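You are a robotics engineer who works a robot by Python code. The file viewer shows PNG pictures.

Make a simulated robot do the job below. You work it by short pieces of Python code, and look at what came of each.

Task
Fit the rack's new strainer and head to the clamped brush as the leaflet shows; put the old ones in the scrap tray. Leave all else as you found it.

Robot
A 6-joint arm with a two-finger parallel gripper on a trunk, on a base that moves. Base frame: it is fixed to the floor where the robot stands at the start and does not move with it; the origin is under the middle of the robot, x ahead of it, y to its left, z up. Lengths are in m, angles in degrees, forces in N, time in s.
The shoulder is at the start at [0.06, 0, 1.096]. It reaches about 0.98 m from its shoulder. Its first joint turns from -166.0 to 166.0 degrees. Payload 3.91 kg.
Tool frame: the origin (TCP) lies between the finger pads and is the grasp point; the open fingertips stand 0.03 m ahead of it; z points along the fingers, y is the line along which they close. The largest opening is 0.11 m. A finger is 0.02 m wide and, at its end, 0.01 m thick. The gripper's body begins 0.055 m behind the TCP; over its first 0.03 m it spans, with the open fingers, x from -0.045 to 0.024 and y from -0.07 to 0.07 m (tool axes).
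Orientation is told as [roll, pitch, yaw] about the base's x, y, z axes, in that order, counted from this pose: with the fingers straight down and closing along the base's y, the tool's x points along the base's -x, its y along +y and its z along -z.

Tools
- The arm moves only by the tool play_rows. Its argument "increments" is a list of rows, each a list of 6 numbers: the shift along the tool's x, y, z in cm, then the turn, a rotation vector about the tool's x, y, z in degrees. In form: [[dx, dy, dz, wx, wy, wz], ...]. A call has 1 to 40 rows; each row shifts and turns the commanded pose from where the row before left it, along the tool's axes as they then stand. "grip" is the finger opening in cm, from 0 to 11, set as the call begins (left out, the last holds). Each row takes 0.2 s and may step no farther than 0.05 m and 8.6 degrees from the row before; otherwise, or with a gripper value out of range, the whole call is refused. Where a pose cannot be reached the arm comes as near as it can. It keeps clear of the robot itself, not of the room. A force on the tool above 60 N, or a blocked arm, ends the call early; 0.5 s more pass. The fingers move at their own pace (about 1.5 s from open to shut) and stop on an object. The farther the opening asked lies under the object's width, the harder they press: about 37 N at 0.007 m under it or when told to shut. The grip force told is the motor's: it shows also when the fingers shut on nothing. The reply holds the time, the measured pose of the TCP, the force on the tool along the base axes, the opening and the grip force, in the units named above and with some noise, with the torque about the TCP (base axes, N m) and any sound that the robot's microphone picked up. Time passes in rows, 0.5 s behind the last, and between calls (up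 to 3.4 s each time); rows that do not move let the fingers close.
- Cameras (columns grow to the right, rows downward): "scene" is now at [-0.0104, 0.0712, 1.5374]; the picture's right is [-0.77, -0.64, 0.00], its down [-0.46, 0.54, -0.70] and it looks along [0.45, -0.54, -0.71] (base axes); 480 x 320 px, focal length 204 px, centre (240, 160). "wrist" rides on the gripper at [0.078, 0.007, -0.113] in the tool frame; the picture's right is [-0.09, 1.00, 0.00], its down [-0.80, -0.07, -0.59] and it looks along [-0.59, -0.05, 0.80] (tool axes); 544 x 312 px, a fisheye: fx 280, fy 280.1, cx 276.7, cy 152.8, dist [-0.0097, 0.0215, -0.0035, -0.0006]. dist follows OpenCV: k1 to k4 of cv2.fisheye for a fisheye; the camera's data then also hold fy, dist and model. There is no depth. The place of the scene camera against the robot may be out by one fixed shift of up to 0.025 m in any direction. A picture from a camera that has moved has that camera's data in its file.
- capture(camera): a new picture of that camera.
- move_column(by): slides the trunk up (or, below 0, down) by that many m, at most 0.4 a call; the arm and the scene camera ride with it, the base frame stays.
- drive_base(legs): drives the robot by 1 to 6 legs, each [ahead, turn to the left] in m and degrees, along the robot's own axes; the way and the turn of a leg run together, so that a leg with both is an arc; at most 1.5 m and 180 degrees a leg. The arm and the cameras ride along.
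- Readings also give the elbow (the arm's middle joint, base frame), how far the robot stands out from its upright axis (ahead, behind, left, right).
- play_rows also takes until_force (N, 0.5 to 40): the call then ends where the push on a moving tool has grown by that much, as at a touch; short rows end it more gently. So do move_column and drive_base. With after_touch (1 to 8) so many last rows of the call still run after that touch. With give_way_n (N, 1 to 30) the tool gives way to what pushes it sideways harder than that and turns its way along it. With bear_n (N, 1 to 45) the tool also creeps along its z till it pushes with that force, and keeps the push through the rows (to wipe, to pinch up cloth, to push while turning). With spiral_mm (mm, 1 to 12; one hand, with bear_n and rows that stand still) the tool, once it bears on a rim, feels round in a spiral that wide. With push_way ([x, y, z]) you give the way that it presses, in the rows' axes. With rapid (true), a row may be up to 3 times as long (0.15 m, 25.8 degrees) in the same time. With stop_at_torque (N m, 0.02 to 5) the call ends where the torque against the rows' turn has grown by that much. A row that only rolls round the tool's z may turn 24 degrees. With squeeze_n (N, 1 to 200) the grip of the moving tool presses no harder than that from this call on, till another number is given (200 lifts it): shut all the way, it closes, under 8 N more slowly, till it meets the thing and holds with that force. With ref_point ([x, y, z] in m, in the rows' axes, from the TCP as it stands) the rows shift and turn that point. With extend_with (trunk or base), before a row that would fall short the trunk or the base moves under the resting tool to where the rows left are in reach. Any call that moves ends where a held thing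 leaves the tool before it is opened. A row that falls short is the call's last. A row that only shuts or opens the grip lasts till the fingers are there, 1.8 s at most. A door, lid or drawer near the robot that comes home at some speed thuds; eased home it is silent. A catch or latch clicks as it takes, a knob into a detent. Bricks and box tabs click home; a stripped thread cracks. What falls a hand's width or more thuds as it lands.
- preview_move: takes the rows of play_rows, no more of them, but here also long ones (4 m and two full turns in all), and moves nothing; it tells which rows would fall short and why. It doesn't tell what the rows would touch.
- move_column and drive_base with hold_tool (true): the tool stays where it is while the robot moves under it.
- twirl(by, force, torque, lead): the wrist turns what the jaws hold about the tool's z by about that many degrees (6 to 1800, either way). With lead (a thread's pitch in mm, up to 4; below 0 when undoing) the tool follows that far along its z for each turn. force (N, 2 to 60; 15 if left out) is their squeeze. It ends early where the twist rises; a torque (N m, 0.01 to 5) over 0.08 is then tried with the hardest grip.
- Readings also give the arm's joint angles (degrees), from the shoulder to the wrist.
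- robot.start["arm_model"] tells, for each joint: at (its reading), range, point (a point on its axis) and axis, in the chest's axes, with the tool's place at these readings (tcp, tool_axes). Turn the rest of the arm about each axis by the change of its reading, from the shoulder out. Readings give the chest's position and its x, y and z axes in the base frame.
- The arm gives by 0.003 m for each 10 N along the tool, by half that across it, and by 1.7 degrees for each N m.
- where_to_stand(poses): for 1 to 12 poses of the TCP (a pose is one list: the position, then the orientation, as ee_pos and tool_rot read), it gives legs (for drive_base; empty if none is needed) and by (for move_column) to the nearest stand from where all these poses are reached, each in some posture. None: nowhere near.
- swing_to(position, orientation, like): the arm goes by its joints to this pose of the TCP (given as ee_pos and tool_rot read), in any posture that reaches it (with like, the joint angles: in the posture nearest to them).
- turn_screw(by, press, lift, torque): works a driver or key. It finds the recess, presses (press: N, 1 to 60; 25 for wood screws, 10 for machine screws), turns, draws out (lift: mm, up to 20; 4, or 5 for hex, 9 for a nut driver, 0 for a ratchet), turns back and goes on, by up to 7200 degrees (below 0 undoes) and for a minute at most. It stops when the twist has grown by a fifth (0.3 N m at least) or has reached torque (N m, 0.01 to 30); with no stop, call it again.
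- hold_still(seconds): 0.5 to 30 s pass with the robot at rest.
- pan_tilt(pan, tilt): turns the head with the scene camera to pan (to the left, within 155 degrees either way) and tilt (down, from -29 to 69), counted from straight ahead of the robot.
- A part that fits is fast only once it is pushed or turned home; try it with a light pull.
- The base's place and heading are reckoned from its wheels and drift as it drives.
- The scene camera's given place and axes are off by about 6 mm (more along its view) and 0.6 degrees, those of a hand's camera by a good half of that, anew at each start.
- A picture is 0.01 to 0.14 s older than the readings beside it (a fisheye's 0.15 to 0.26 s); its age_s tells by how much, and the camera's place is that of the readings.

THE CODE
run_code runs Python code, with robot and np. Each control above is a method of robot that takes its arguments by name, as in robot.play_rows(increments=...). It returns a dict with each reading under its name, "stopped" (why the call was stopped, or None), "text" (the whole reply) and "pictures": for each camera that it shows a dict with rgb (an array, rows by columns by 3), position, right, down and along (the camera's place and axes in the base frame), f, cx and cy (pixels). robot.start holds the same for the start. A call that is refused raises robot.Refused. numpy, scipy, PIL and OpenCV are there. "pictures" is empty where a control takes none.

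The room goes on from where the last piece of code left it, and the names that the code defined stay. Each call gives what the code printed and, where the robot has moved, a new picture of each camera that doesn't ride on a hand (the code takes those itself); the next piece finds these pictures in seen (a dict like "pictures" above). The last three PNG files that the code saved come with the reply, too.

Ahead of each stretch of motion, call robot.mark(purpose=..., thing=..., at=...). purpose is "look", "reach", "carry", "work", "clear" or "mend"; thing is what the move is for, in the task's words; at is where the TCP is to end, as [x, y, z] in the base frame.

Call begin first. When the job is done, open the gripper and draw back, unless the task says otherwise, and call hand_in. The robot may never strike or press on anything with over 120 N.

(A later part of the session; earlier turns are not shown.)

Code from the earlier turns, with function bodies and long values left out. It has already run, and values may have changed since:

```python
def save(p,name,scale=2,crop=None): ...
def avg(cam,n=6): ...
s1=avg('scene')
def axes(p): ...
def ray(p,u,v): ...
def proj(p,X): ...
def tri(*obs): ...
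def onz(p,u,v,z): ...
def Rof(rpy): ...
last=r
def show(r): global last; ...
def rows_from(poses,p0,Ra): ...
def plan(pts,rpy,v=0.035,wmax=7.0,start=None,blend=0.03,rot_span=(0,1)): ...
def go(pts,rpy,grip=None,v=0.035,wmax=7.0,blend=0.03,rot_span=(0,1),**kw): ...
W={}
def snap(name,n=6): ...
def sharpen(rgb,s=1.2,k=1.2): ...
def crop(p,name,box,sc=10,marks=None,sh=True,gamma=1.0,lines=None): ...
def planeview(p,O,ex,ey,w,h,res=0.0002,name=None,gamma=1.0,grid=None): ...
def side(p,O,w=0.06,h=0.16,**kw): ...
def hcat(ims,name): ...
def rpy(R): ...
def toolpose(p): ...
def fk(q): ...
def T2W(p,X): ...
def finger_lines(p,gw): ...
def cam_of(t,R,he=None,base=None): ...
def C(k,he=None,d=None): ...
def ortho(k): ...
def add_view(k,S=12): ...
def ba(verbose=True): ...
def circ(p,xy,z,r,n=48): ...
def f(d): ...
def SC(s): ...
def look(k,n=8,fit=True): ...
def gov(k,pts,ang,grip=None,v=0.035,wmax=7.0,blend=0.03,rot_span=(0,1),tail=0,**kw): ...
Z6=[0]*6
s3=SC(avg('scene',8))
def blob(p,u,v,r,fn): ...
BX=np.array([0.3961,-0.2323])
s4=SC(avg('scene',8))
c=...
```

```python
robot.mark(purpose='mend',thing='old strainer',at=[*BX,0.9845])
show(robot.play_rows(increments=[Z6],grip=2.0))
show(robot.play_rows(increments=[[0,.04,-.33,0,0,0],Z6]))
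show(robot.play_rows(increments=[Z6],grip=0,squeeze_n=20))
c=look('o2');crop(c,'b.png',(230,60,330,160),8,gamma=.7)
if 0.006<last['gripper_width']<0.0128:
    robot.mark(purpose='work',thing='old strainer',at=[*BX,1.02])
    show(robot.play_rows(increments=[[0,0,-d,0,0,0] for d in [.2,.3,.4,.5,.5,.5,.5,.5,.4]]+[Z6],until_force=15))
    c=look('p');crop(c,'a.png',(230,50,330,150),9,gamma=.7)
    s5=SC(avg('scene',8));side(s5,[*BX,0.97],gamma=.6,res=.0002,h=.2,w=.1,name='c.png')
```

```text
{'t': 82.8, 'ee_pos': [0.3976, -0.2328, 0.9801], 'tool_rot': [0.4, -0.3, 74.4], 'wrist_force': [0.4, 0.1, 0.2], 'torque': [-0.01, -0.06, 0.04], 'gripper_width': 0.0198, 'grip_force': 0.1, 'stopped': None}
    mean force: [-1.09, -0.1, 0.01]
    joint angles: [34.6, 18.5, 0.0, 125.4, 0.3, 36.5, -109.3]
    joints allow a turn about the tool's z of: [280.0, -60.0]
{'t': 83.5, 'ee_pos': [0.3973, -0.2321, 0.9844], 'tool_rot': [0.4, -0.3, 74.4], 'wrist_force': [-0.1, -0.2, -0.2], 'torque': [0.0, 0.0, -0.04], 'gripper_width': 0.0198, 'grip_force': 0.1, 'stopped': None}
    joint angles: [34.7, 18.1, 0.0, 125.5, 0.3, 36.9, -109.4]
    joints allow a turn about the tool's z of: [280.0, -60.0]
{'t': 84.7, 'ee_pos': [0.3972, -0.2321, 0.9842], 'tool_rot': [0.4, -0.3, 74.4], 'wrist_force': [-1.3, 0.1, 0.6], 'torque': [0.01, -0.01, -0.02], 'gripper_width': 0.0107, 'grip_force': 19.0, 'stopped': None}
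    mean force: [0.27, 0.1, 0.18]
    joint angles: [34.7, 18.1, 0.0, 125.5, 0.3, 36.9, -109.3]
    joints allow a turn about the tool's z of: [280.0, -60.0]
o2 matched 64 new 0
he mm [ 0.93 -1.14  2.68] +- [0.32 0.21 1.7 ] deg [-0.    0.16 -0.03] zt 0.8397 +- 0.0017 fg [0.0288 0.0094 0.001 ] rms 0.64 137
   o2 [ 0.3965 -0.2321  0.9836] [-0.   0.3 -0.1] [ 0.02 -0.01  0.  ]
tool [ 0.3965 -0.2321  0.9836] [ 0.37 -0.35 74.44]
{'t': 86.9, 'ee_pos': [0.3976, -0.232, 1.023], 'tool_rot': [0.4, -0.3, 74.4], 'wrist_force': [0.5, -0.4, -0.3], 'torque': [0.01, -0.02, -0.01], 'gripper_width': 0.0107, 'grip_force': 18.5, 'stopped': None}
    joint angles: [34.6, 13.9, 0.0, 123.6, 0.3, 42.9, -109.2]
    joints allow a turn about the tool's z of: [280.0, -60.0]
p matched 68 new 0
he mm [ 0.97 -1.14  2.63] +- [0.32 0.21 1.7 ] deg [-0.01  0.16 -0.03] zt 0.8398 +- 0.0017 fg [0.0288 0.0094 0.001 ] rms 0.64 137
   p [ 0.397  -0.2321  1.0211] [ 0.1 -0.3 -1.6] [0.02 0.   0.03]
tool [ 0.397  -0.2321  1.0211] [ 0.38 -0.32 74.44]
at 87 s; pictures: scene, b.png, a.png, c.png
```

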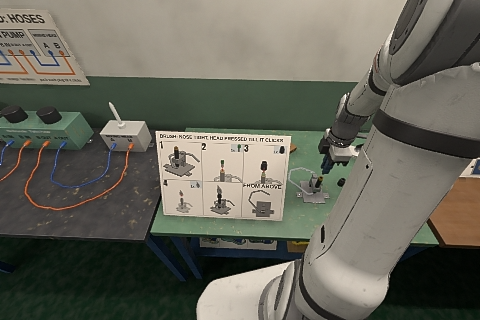

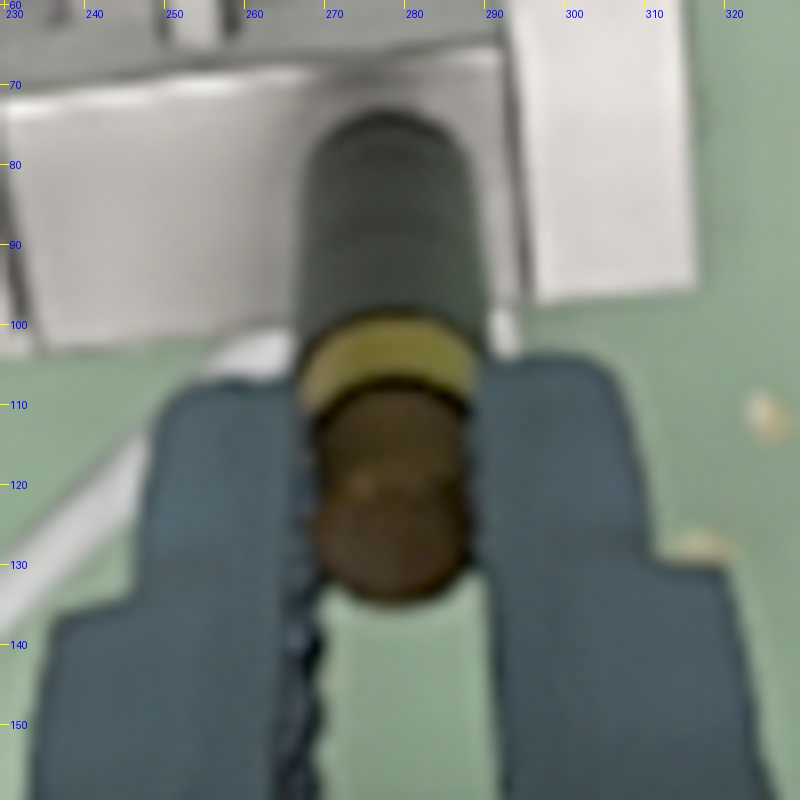

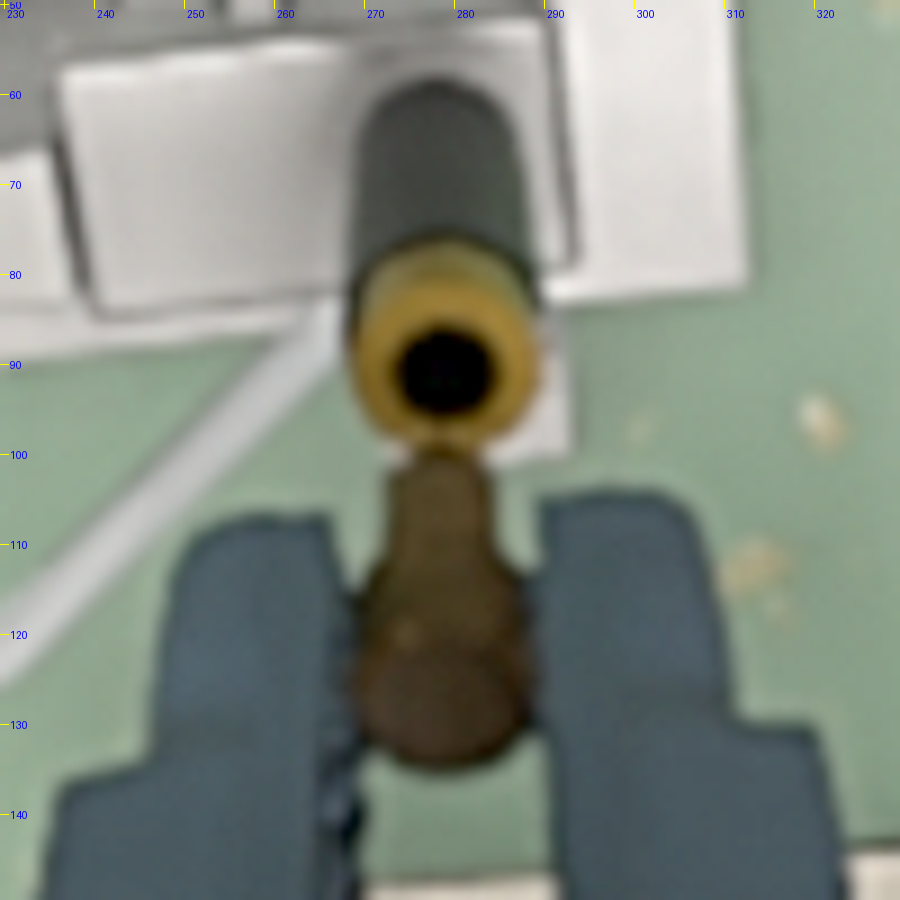

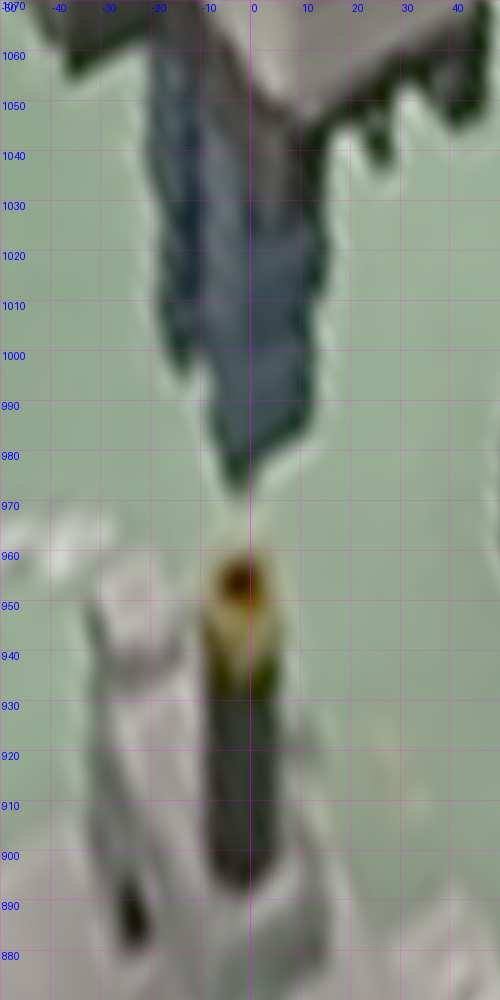

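```python
P=C('p');b=blob(P,279,90.8,8,lambda f:np.clip((60-f[...,0])/50,0,1));print(b,[onz(P,*b[:2],z) for z in (.950,.951,.952)])
T2=np.array([0.293,-0.445])
robot.mark(purpose='carry',thing='old strainer',at=[*T2,0.891])
gov('p',[(0.37,-0.29,1.03),(*T2,0.99),(*T2,0.90)],[0,0,74.5],v=0.045,blend=0.06)
show(robot.play_rows(increments=[[0,0,.3,0,0,0]]*5,until_force=2.0))
c=look('q',fit=False);save(c,'w.png',2)
```

```text
(np.float64(278.9407960199005), np.float64(91.15348258706469), np.float64(5.058864976373333)) [array([ 0.3964, -0.2313,  0.95  ]), array([ 0.3963, -0.2317,  0.951 ]), array([ 0.3962, -0.2321,  0.952 ])]
{'t': 89.6, 'ee_pos': [0.2936, -0.4461, 0.9017], 'tool_rot': [-0.1, 0.1, 74.6], 'wrist_force': [0.4, 0.2, 0.5], 'torque': [0.02, 0.01, 0.02], 'gripper_width': 0.0107, 'grip_force': 18.8, 'stopped': None}
    joint angles: [62.3, 36.5, 0.0, 110.3, 0.1, 33.1, -136.8]
    joints allow a turn about the tool's z of: [310.0, -30.0]
{'t': 91.0, 'ee_pos': [0.2928, -0.4469, 0.8944], 'tool_rot': [-0.1, 0.1, 74.6], 'wrist_force': [-0.6, -0.3, 1.5], 'torque': [0.03, -0.02, 0.0], 'gripper_width': 0.0107, 'grip_force': 19.0, 'stopped': "stopped in row 4: the force on the tool changed by as much as was asked; the commanded pose now lies on the row's line, as far along as the tool got"}
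    joint angles: [62.3, 37.3, 0.0, 110.3, 0.1, 32.2, -136.9]
    joints allow a turn about the tool's z of: [310.0, -30.0]
    stopped in row 4: the force on the tool changed by as much as was asked; the commanded pose now lies on the row's line, as far along as the tool got
q matched 30 new 7
tool [ 0.2934 -0.4472  0.8949] [-0.13  0.1  74.51]
at 91 s; pictures: scene, w.png
```

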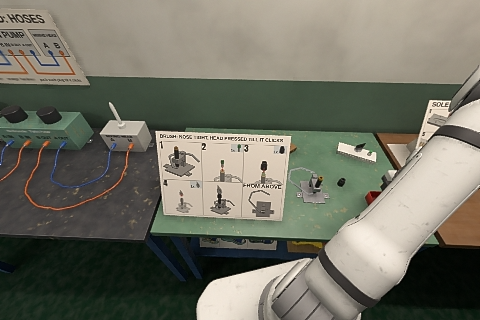

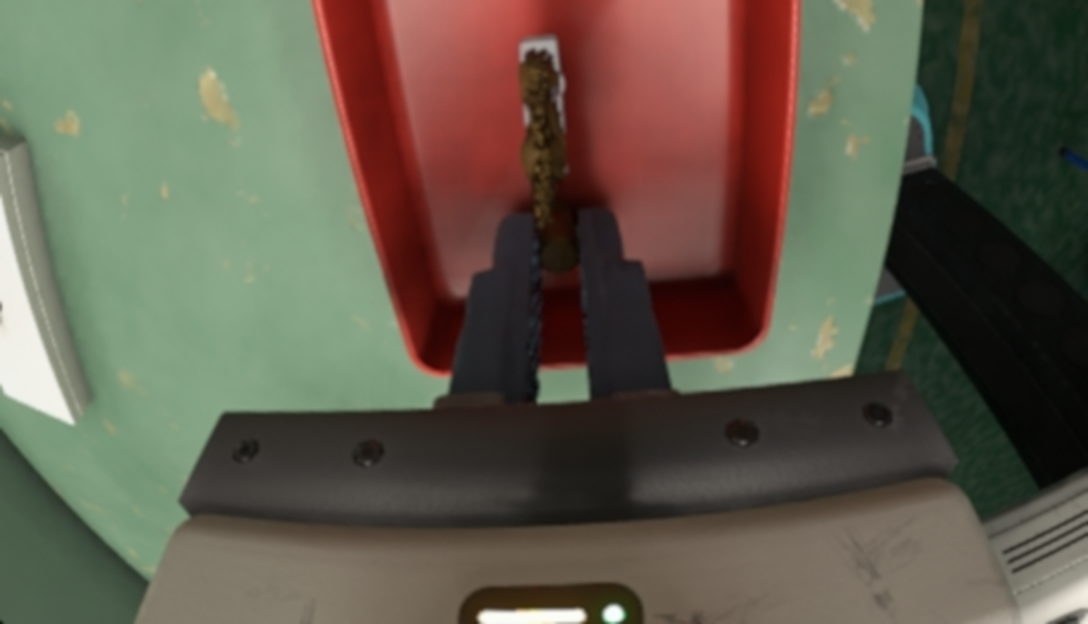

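```python
S1=SC(s1);V=np.array([0.267,0.9636,0]);Uu=np.array([0.9636,-0.267,0])
for X in [onz(S1,408,175,.84),onz(S1,387,144,.84),onz(S1,429,100,1.1),onz(S1,429,100,1.05),np.array([.5306,-.5595,.88])]:print(X,'u',X@Uu,'v',X@V)
NS=np.array([0.5306,-0.5595])
print(robot.preview_move(increments=plan([(0.2934,-0.4472,0.985),(*NS,0.975),(*NS,0.95)],[0,0,52],v=.045,blend=.05))['text'])
robot.mark(purpose='clear',thing='old strainer',at=[0.293,-0.447,0.96])
show(robot.play_rows(increments=[Z6],grip=2.8))
robot.mark(purpose='reach',thing='new strainer',at=[*NS,0.905])
gov('q',[(0.2934,-0.4472,0.995),(0.50,-0.545,0.985),(*NS,0.95)],[0,0,52],v=.045,blend=.04,rot_span=(.25,1),tail=2)
c=look('r');save(c,'w.png',2);crop(c,'a.png',(230,50,330,190),8,gamma=1)
```

```text
[ 0.4035 -0.6707  0.84  ] u 0.5678895 v -0.5385520199999999
[ 0.5885 -0.7126  0.84  ] u 0.7573428 v -0.52953186
[ 0.5569 -0.7109  1.1   ] u 0.72643914 v -0.53633094
[ 0.6186 -0.8106  1.05  ] u 0.8125131600000001 v -0.6159279599999999
[ 0.5306 -0.5595  0.88  ] u 0.6606726599999999 v -0.397464
every row is in reach
{'t': 91.5, 'ee_pos': [0.2929, -0.4469, 0.8942], 'tool_rot': [-0.1, 0.1, 74.6], 'wrist_force': [0.0, 0.1, -0.2], 'torque': [-0.02, 0.04, 0.01], 'gripper_width': 0.028, 'grip_force': 0.0, 'stopped': None}
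    mean force: [0.0, -0.05, 0.64]
    joint angles: [62.3, 37.3, 0.0, 110.3, 0.1, 32.2, -136.9]
    joints allow a turn about the tool's z of: [310.0, -30.0]
{'t': 94.5, 'ee_pos': [0.5315, -0.558, 0.9495], 'tool_rot': [0.1, 0.0, 52.0], 'wrist_force': [0.3, 0.2, 0.0], 'torque': [0.01, 0.01, 0.01], 'gripper_width': 0.028, 'grip_force': 0.2, 'stopped': None}
    mean force: [0.2, -0.15, -0.1]
    joint angles: [49.7, 62.1, 0.0, 48.6, 0.0, 69.5, -101.8]
    joints allow a turn about the tool's z of: [270.0, -70.0]
r matched 19 new 6
he mm [ 0.97 -1.14  2.65] +- [0.3  0.19 1.69] deg [-0.01  0.15 -0.02] zt 0.8399 +- 0.0017 fg [0.0288 0.0094 0.001 ] rms 0.67 155
   r [ 0.5314 -0.558   0.9497] [ 0.3 -0.2  0.2] [ 0.   -0.02  0.01]
tool [ 0.5314 -0.558   0.9497] [ 7.000e-02 -4.000e-02  5.198e+01]
at 94 s; pictures: scene, w.png, a.png
```

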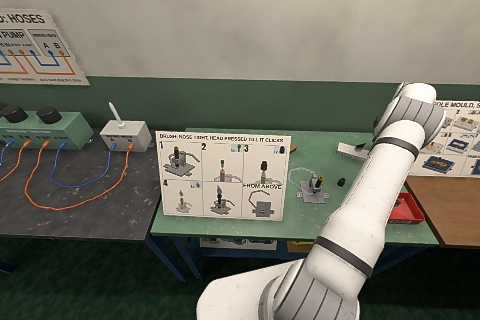

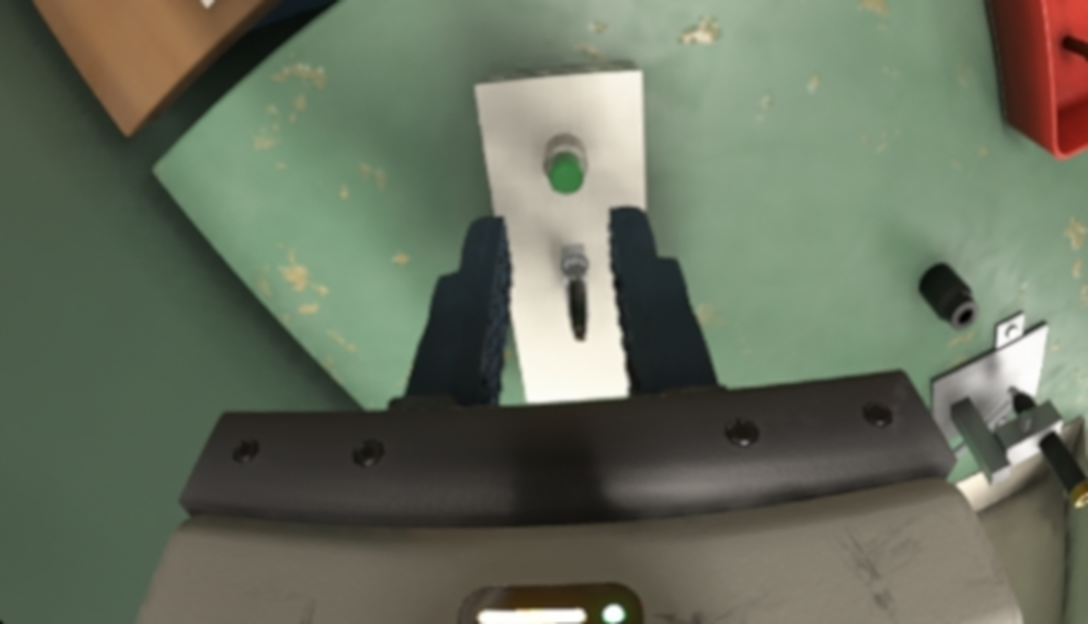

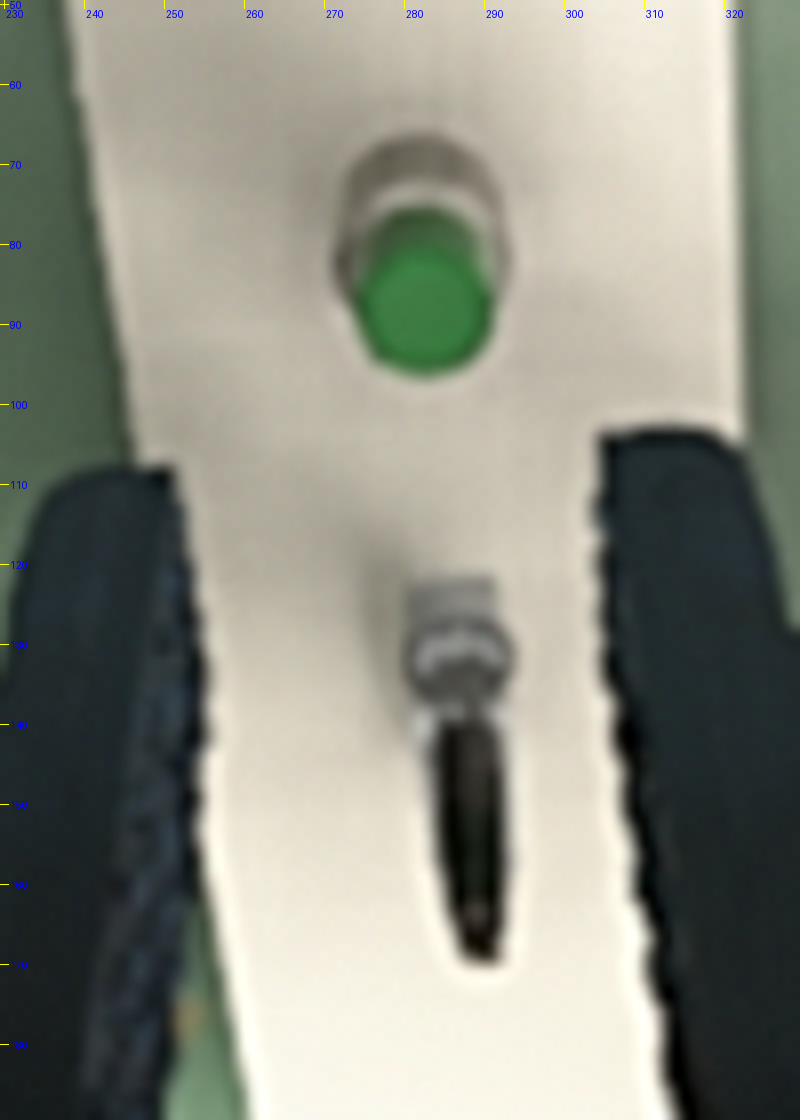

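```python
G=C('g');Rr=C('r')
X,e=tri((G,59.8,132),(Rr,282.6,88.5));print(X,e)
print(tri((G,47,99.3),(Rr,237.3,43)),tri((G,84,97.8),(Rr,320.3,35.3)))
m2=[(0.860,.0075),(X[2]-.011,.0075),(X[2]-.011,.0055),(X[2],.0055)]
hcat([crop(G,None,(48,108,88,148),16,lines=[circ(G,X[:2],*x) for x in m2]),crop(Rr,None,(262,62,302,102),16,lines=[circ(Rr,X[:2],*x) for x in m2])],'a.png')
hcat([side(q,[*X[:2],0.88],gamma=1,res=.0001,h=.07,w=.04,grid=.005) for q in (G,Rr,s3)],'b.png')
O=C('o2');print([onz(O,278.7,126.5,z) for z in (.961,.962,.963,.964)])
```

```text
[ 0.526  -0.5596  0.8859] [0.0, 0.0]
(array([ 0.5313, -0.6014,  0.8616]), [0.0007, 0.0007]) (array([ 0.4844, -0.5641,  0.8595]), [0.0, 0.0])
[array([ 0.3966, -0.2316,  0.961 ]), array([ 0.3964, -0.2321,  0.962 ]), array([ 0.3962, -0.2327,  0.963 ]), array([ 0.396 , -0.2333,  0.964 ])]
at 94 s; pictures: a.png, b.png
```

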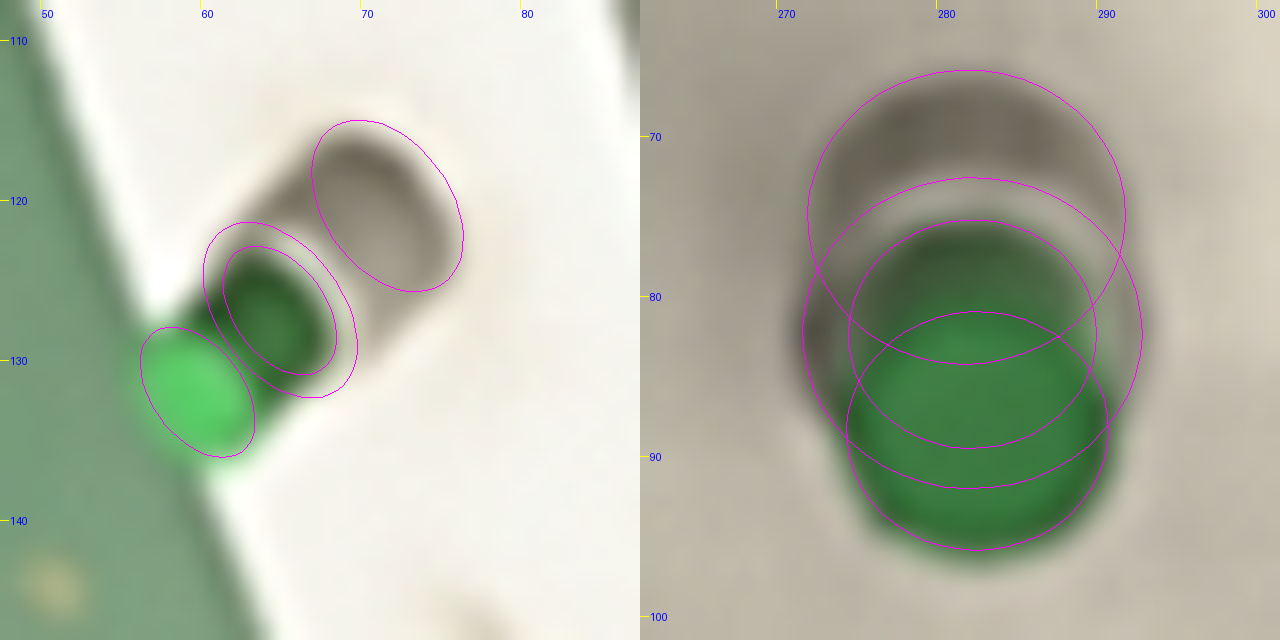

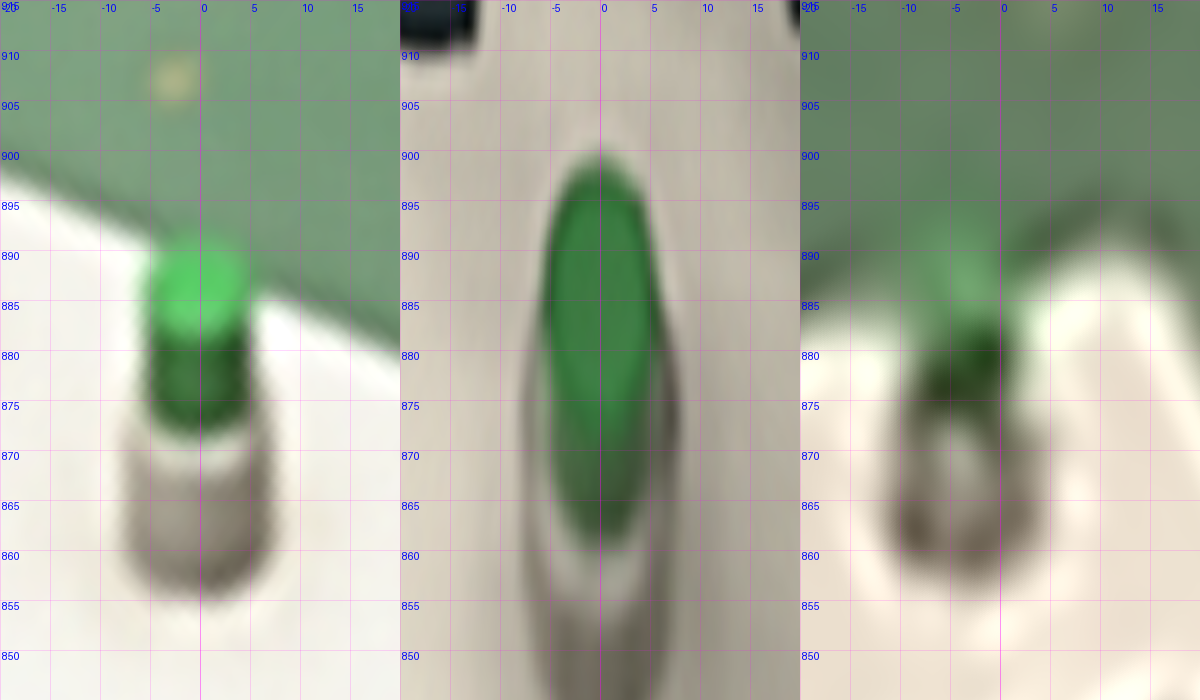

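```python
NS=X[:2].copy()
gov('r',[(*NS,0.93),(*NS,0.907)],[0,0,52],grip=2.0,v=.015,tail=2)
c=look('s');m2=[(0.860,.0075),(.875,.0075),(.886,.0055)]
hcat([crop(c,None,(245,80,315,150),10,lines=[circ(c,NS,*x) for x in m2],marks=[(278.7,126.5)]),crop(O,None,(245,80,315,150),10,gamma=.7,marks=[(278.7,126.5)])],'a.png')
```

```text
{'t': 95.9, 'ee_pos': [0.5272, -0.5587, 0.9073], 'tool_rot': [0.2, 0.0, 52.0], 'wrist_force': [-0.5, -0.1, -0.7], 'torque': [0.0, -0.01, -0.01], 'gripper_width': 0.0195, 'grip_force': 0.1, 'stopped': None}
    mean force: [-0.18, -0.05, 0.17]
    joint angles: [50.2, 64.4, 0.0, 50.7, 0.0, 65.1, -102.2]
    joints allow a turn about the tool's z of: [270.0, -70.0]
s matched 25 new 5
he mm [ 0.91 -1.14  2.71] +- [0.29 0.18 1.69] deg [ 0.    0.15 -0.04] zt 0.8399 +- 0.0017 fg [0.0288 0.0094 0.0009] rms 0.66 161
   s [ 0.5258 -0.5592  0.9066] [-0.3 -0.2 -1.1] [-0.03 -0.03  0.  ]
tool [ 0.5258 -0.5592  0.9066] [ 0.11 -0.   51.99]
at 96 s; pictures: scene, a.png
```

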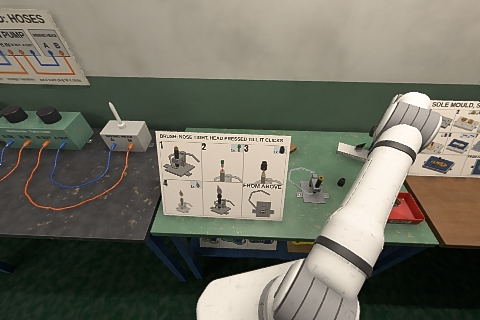

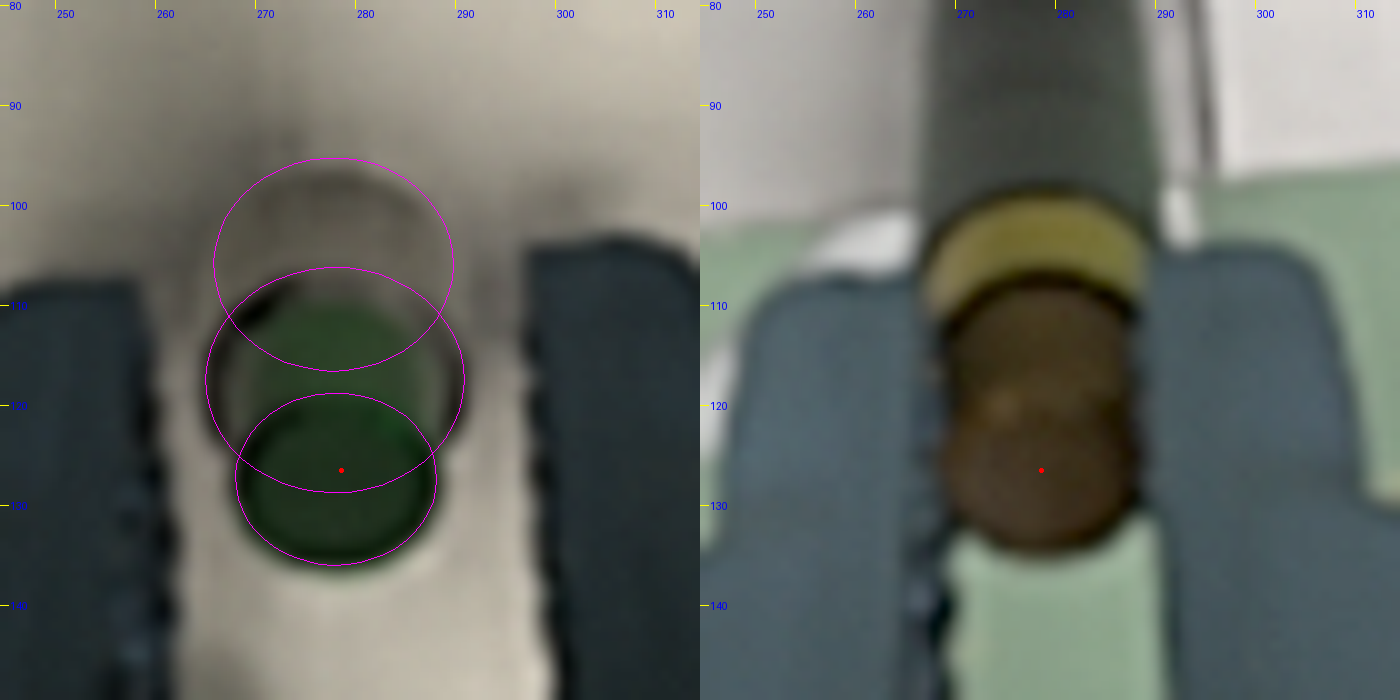

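```python
show(robot.play_rows(increments=[[0,0,-.1,0,0,0]]+[Z6]*5,grip=0,squeeze_n=20))
c=look('t',fit=False);i1=crop(c,None,(245,70,315,150),9)
if 0.006<last['gripper_width']<0.0128:
    robot.mark(purpose='carry',thing='new strainer',at=[*BX,0.984])
    show(robot.play_rows(increments=[[0,0,-d,0,0,0] for d in [.2,.3,.4,.5,.5,.5,.5,.5,.5]]+[Z6],until_force=10))
    c=look('u');hcat([i1,crop(c,None,(245,70,315,150),9)],'a.png')
else: i1.save('a.png')
```

```text
{'t': 97.2, 'ee_pos': [0.5264, -0.5588, 0.9077], 'tool_rot': [0.0, 0.0, 52.0], 'wrist_force': [0.0, 0.3, 1.0], 'torque': [0.01, -0.05, -0.01], 'gripper_width': 0.011, 'grip_force': 18.0, 'stopped': None}
    mean force: [-0.03, -0.27, 0.3]
    joint angles: [50.1, 64.3, 0.0, 50.8, 0.0, 64.9, -102.1]
    joints allow a turn about the tool's z of: [270.0, -70.0]
t matched 28 new 0
tool [ 0.5264 -0.5584  0.9081] [0.000e+00 2.000e-02 5.202e+01]
{'t': 99.4, 'ee_pos': [0.5261, -0.5589, 0.9475], 'tool_rot': [0.0, 0.0, 52.0], 'wrist_force': [-0.8, 1.2, -0.6], 'torque': [0.01, 0.01, 0.0], 'gripper_width': 0.011, 'grip_force': 17.7, 'stopped': None}
    joint angles: [50.2, 61.5, 0.0, 50.2, 0.0, 68.4, -102.2]
    joints allow a turn about the tool's z of: [270.0, -70.0]
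u matched 33 new 2
he mm [ 0.8  -1.08  2.81] +- [0.29 0.17 1.69] deg [ 0.03  0.16 -0.04] zt 0.8401 +- 0.0017 fg [0.0287 0.0094 0.0009] rms 0.65 164
   u [ 0.5254 -0.5589  0.9457] [ 0.3  0.  -2.1] [-0.03 -0.07 -0.01]
tool [ 0.5254 -0.5589  0.9457] [-8.000e-02 -2.000e-02  5.199e+01]
at 99 s; pictures: scene, a.png
```

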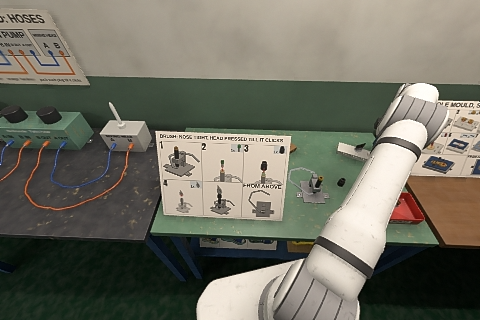

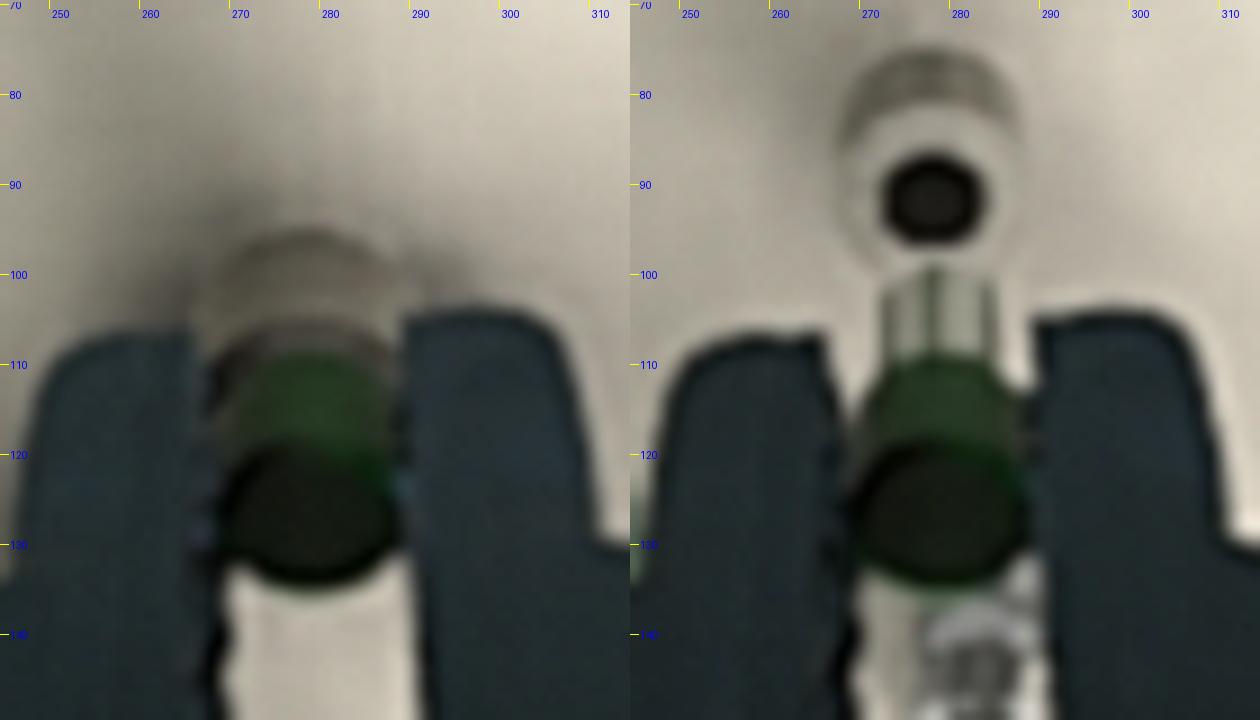

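```python
BX=np.array([0.3962,-0.2322])
gov('u',[(0.5254,-0.5589,1.0),(0.40,-0.245,1.05),(*BX,1.018)],[0,0,74.5],v=.045,blend=.04,rot_span=(.15,.9),tail=2)
c=look('v');b=blob(c,*proj(c,[*BX,.952])[0],8,lambda f:np.clip((60-f[...,0])/50,0,1));print(b,onz(c,*b[:2],.952))
crop(c,'a.png',(240,55,320,145),10,gamma=.7,marks=proj(c,[*c['t'][:2],.952]))
```

```text
{'t': 102.7, 'ee_pos': [0.396, -0.2311, 1.018], 'tool_rot': [-0.1, 0.2, 74.7], 'wrist_force': [-0.6, -0.3, 0.0], 'torque': [0.02, 0.04, 0.01], 'gripper_width': 0.011, 'grip_force': 17.5, 'stopped': None}
    mean force: [-0.05, -0.22, -0.6]
    joint angles: [34.6, 13.9, 0.0, 124.4, -0.2, 41.5, -109.1]
    joints allow a turn about the tool's z of: [280.0, -60.0]
v matched 65 new 0
he mm [ 0.8  -1.06  2.79] +- [0.28 0.17 1.69] deg [ 0.03  0.17 -0.03] zt 0.8401 +- 0.0017 fg [0.0287 0.0094 0.0009] rms 0.65 164
   v [ 0.3951 -0.2321  1.0189] [-0.9 -0.3  1. ] [-0.01 -0.02  0.01]
tool [ 0.3951 -0.2321  1.0189] [-0.15  0.2  74.69]
(np.float64(277.56092285508294), np.float64(93.51910598413845), np.float64(5.146819282645842)) [ 0.3959 -0.2324  0.952 ]
at 103 s; pictures: scene, a.png
```

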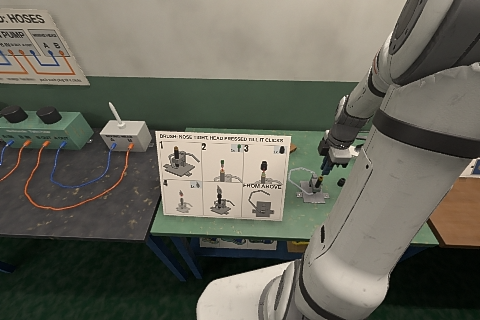

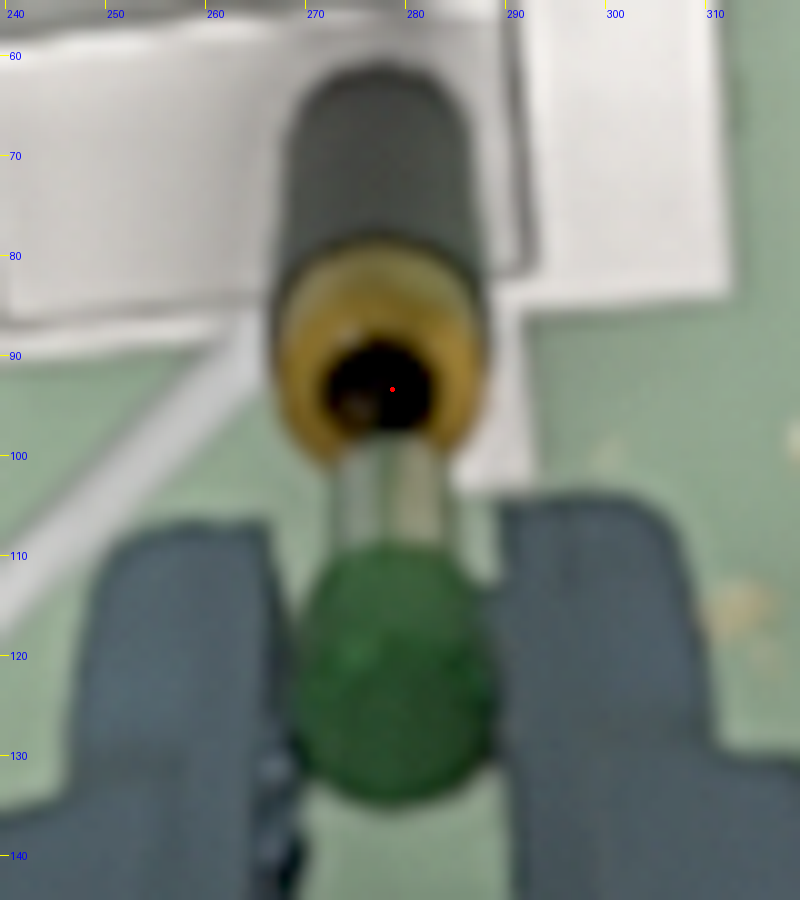

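```python
BX=np.array([0.3961,-0.2323])
gov('v',[*BX,1.008],[0,0,74.6],v=.01,tail=1)
c=look('w');i1=crop(c,None,(245,65,315,145),9,gamma=.7,marks=proj(c,[*c['t'][:2],.952]))
tip=c['t']+c['R']@[0,0,.052];print('tip',tip,tip[:2]-BX)
if np.linalg.norm(tip[:2]-BX)<.0008:
    show(robot.play_rows(increments=[[0,0,.25,0,0,0]]*11,until_force=3.5))
    c=look('x');hcat([i1,crop(c,None,(245,65,315,145),9,gamma=.7)],'a.png')
else:i1.save('a.png')
```

```text
{'t': 103.6, 'ee_pos': [0.3962, -0.2327, 1.0073], 'tool_rot': [-0.1, 0.2, 74.7], 'wrist_force': [-0.8, -0.4, 0.9], 'torque': [0.02, 0.01, -0.01], 'gripper_width': 0.011, 'grip_force': 18.3, 'stopped': None}
    joint angles: [34.5, 15.2, 0.0, 124.9, -0.2, 39.8, -109.0]
    joints allow a turn about the tool's z of: [280.0, -60.0]
w matched 68 new 0
he mm [ 0.79 -1.06  2.81] +- [0.28 0.17 1.69] deg [ 0.03  0.17 -0.04] zt 0.84 +- 0.0017 fg [0.0288 0.0094 0.0009] rms 0.64 164
   w [ 0.3965 -0.2324  1.009 ] [ 0.5 -0.3  1.1] [ 0.02 -0.    0.01]
tool [ 0.3965 -0.2324  1.009 ] [-0.1   0.13 74.68]
tip [ 0.39652348 -0.23252182  0.95696173] [ 0.00042348 -0.00022182]
{'t': 106.3, 'ee_pos': [0.3957, -0.2324, 0.9867], 'tool_rot': [-0.1, 0.2, 74.7], 'wrist_force': [-0.5, 0.3, 1.5], 'torque': [-0.01, 0.03, 0.0], 'gripper_width': 0.011, 'grip_force': 17.8, 'stopped': "stopped in row 11: the force on the tool changed by as much as was asked; the commanded pose now lies on the row's line, as far along as the tool got"}
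    joint angles: [34.5, 17.7, 0.0, 125.8, -0.2, 36.4, -109.0]
    joints allow a turn about the tool's z of: [280.0, -60.0]
    stopped in row 11: the force on the tool changed by as much as was asked; the commanded pose now lies on the row's line, as far along as the tool got
x matched 67 new 0
he mm [ 0.8  -1.07  2.82] +- [0.28 0.17 1.69] deg [ 0.03  0.17 -0.04] zt 0.84 +- 0.0017 fg [0.0288 0.0094 0.0009] rms 0.64 164
   x [ 0.3964 -0.2322  0.9855] [ 0.6  0.  -0.7] [-0.   -0.02  0.02]
tool [ 0.3964 -0.2322  0.9855] [-0.11  0.18 74.67]
at 106 s; pictures: scene, a.png
```

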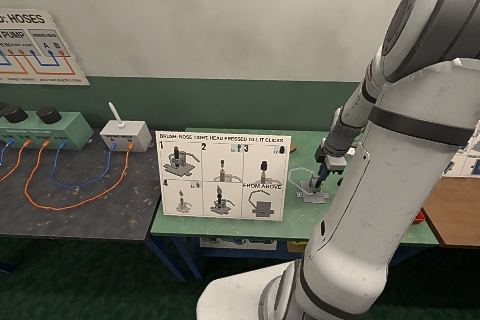

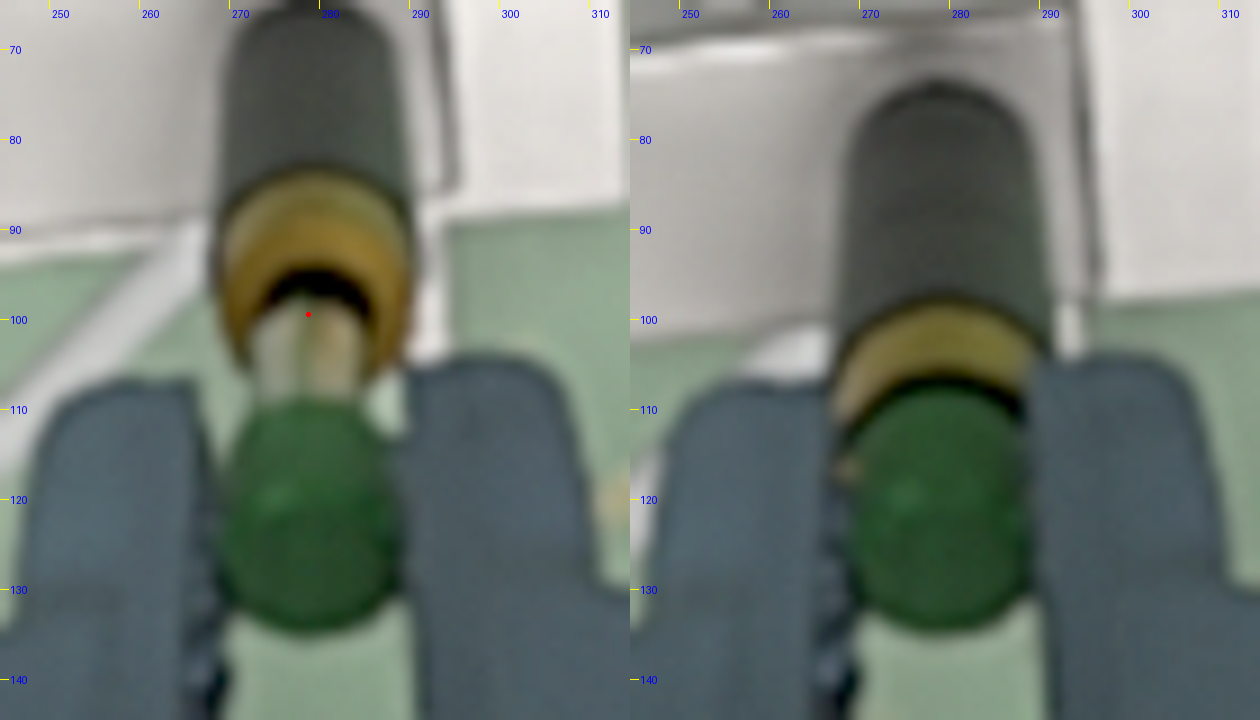

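```python
robot.mark(purpose='work',thing='new strainer',at=[*BX,0.984])
show(robot.play_rows(increments=[Z6]*4,bear_n=8))
c=look('y');hcat([crop(O,None,(245,65,315,145),9,gamma=.7),crop(c,None,(245,65,315,145),9,gamma=.7)],'a.png')
```

```text
{'t': 107.2, 'ee_pos': [0.3957, -0.2324, 0.9867], 'tool_rot': [-0.2, 0.2, 74.7], 'wrist_force': [-0.3, 0.6, 8.5], 'torque': [0.02, 0.02, -0.03], 'gripper_width': 0.011, 'grip_force': 17.5, 'stopped': None}
    mean force: [-0.5, 0.17, 6.94]
    joint angles: [34.5, 17.7, 0.0, 125.8, -0.1, 36.3, -109.1]
    joints allow a turn about the tool's z of: [280.0, -60.0]
y matched 66 new 0
he mm [ 0.81 -1.08  2.83] +- [0.28 0.17 1.69] deg [ 0.03  0.16 -0.05] zt 0.84 +- 0.0017 fg [0.0288 0.0094 0.0009] rms 0.63 164
   y [ 0.3962 -0.2322  0.9855] [ 0.5  0.  -0.7] [-0.   -0.03  0.02]
tool [ 0.3962 -0.2322  0.9855] [-0.22  0.17 74.68]
at 107 s; pictures: scene, a.png
```

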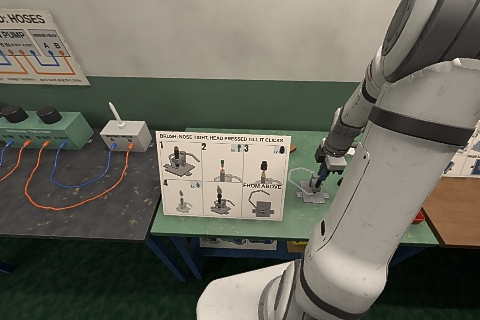

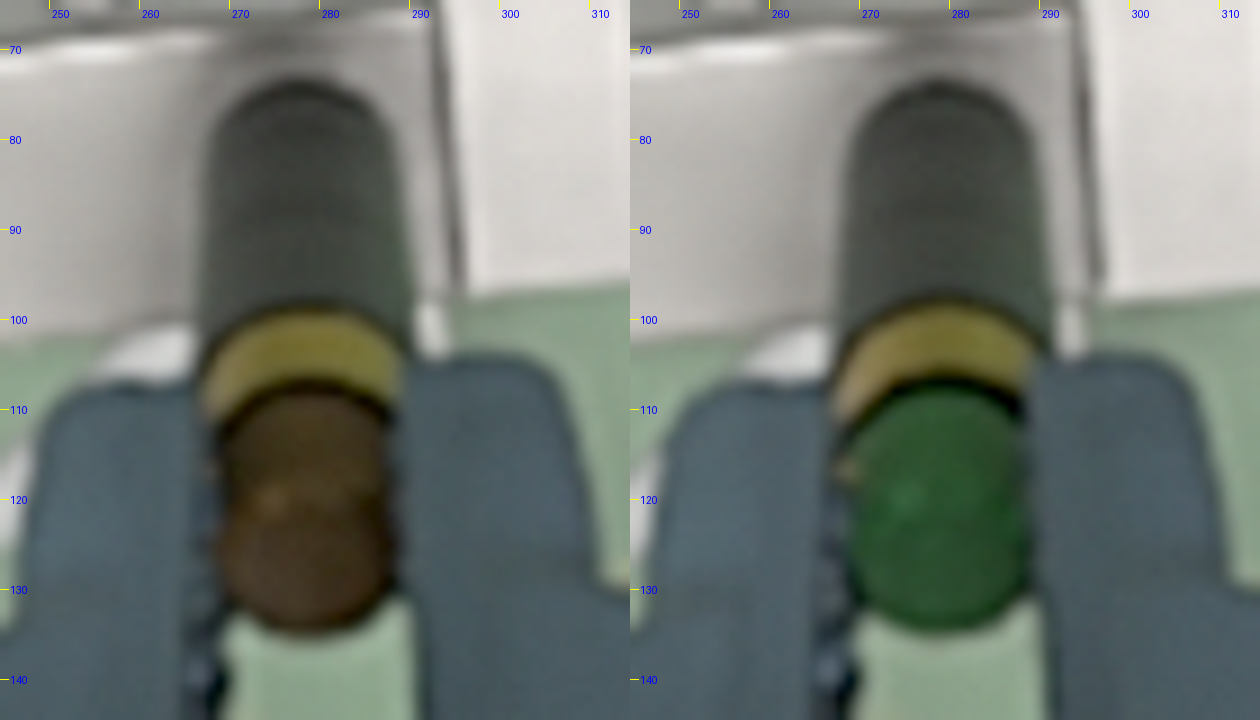

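```python
robot.mark(purpose='clear',thing='new strainer',at=[*BX,1.02])
show(robot.play_rows(increments=[[0,0,-.25,0,0,0],Z6,Z6],grip=3.6,squeeze_n=200))
L=C('l');NPp=L['t'].copy();print(NPp)
robot.mark(purpose='reach',thing='nose',at=list(NPp))
gov('y',[(*BX,1.02),(*NPp[:2],1.015),(*NPp[:2],0.915)],[0,0,74.5],v=.04,blend=.05,tail=2)
c=look('z');s6=SC(avg('scene',8))
bl=blob(L,279,148,12,lambda f:np.clip((18-f.mean(2))/10,0,1));print(bl,onz(L,*bl[:2],.8733))
b=blob(c,*proj(c,[*NPp[:2],.8733])[0],10,lambda f:np.clip((22-f.mean(2))/12,0,1));print(b,onz(c,*b[:2],.8733),tri((L,*bl[:2]),(c,*b[:2])))
crop(c,'a.png',(230,55,330,155),8,gamma=.6,marks=[b[:2],proj(c,[*c['t'][:2],.8733])[0]])
hcat([side(q,[*BX,0.95],gamma=.7,res=.00015,h=.1,w=.05,grid=.005) for q in (s4,s6)],'b.png')
```

```text
{'t': 107.9, 'ee_pos': [0.3958, -0.2325, 0.9864], 'tool_rot': [-0.2, 0.1, 74.7], 'wrist_force': [0.0, 0.4, -0.1], 'torque': [-0.01, 0.0, -0.04], 'gripper_width': 0.0357, 'grip_force': 0.0, 'stopped': None}
    mean force: [0.33, -0.07, -0.07]
    joint angles: [34.5, 17.7, 0.0, 125.8, -0.1, 36.3, -109.1]
    joints allow a turn about the tool's z of: [280.0, -60.0]
[ 0.42085832 -0.36505512  0.87475319]
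{'t': 110.4, 'ee_pos': [0.42, -0.3664, 0.913], 'tool_rot': [0.4, -0.3, 74.8], 'wrist_force': [-0.1, 0.3, 0.8], 'torque': [0.02, 0.03, -0.02], 'gripper_width': 0.0357, 'grip_force': 0.0, 'stopped': None}
    mean force: [-0.34, 0.35, -0.16]
    joint angles: [45.5, 36.2, 0.0, 107.9, 0.2, 36.4, -120.3]
    joints allow a turn about the tool's z of: [290.0, -50.0]
z matched 47 new 2
he mm [ 0.81 -1.08  2.86] +- [0.28 0.17 1.69] deg [ 0.03  0.16 -0.04] zt 0.8399 +- 0.0017 fg [0.0288 0.0094 0.0009] rms 0.62 169
   z [ 0.4199 -0.3655  0.9142] [0.1 0.6 0.5] [ 0.03  0.   -0.05]
tool [ 0.4199 -0.3655  0.9142] [ 0.37 -0.3  74.67]
(np.float64(279.36354765260756), np.float64(148.40485742166322), np.float64(9.892374302584628)) [ 0.4208 -0.3648  0.8733]
code23:5: RuntimeWarning: invalid value encountered in scalar divide
  w_=fn(f)*(np.hypot(X-u,Y-v)<r);u=(w_*X).sum()/w_.sum();v=(w_*Y).sum()/w_.sum()
(np.float64(nan), np.float64(nan), np.float64(0.0)) [nan nan nan] (array([nan, nan, nan]), [nan, nan])
at 110 s; pictures: scene, a.png, b.png
```

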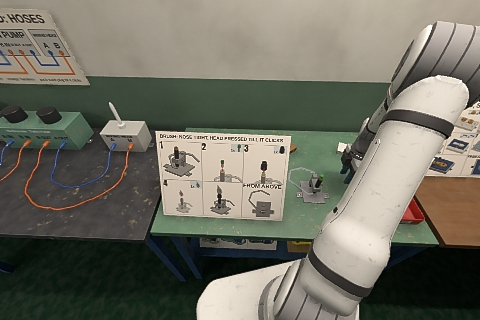

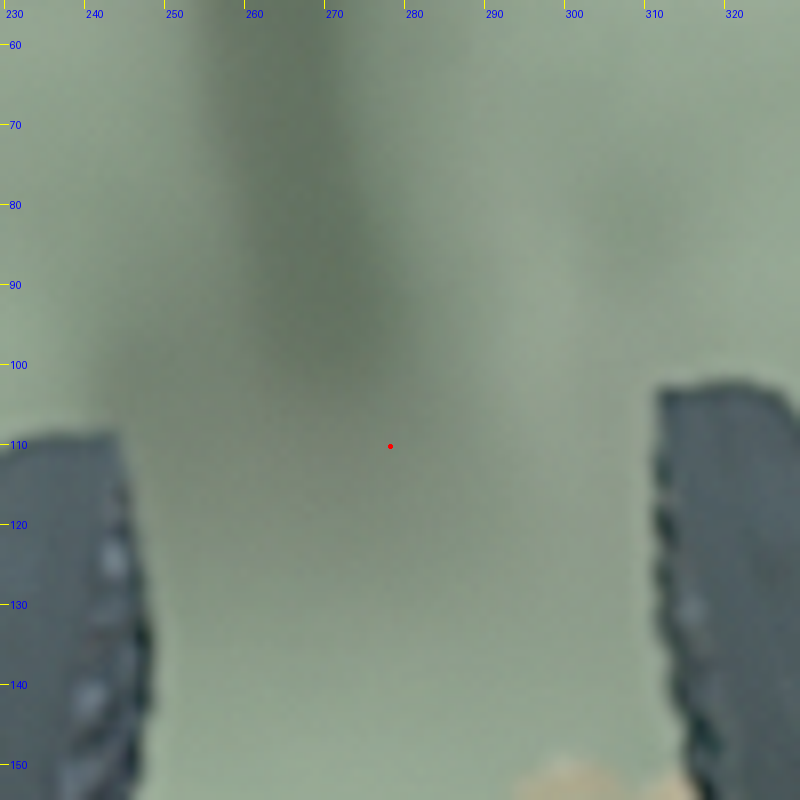

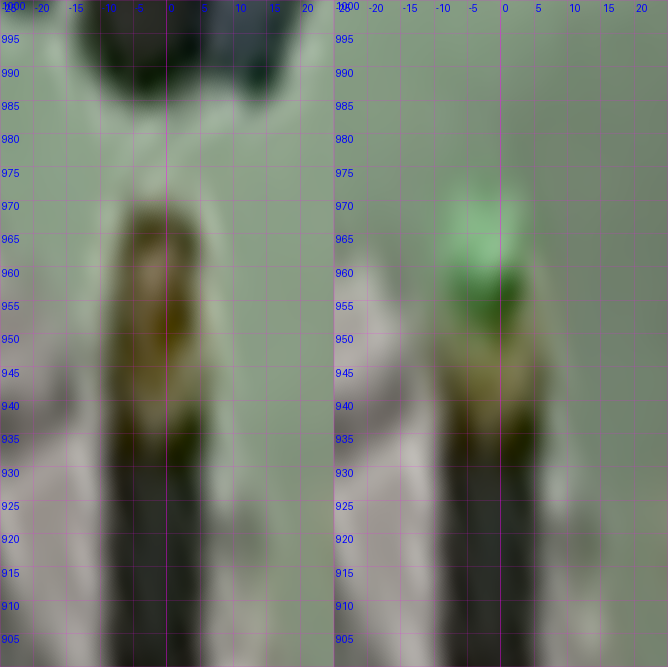

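```python
save(W['z'],'w.png',2.4)
q=avg('wrist',4);save(q,'w2.png',2)
crop(avg('scene',6),'a.png',(270,120,430,260),8)
```

```text
at 110 s; pictures: w.png, w2.png, a.png
```

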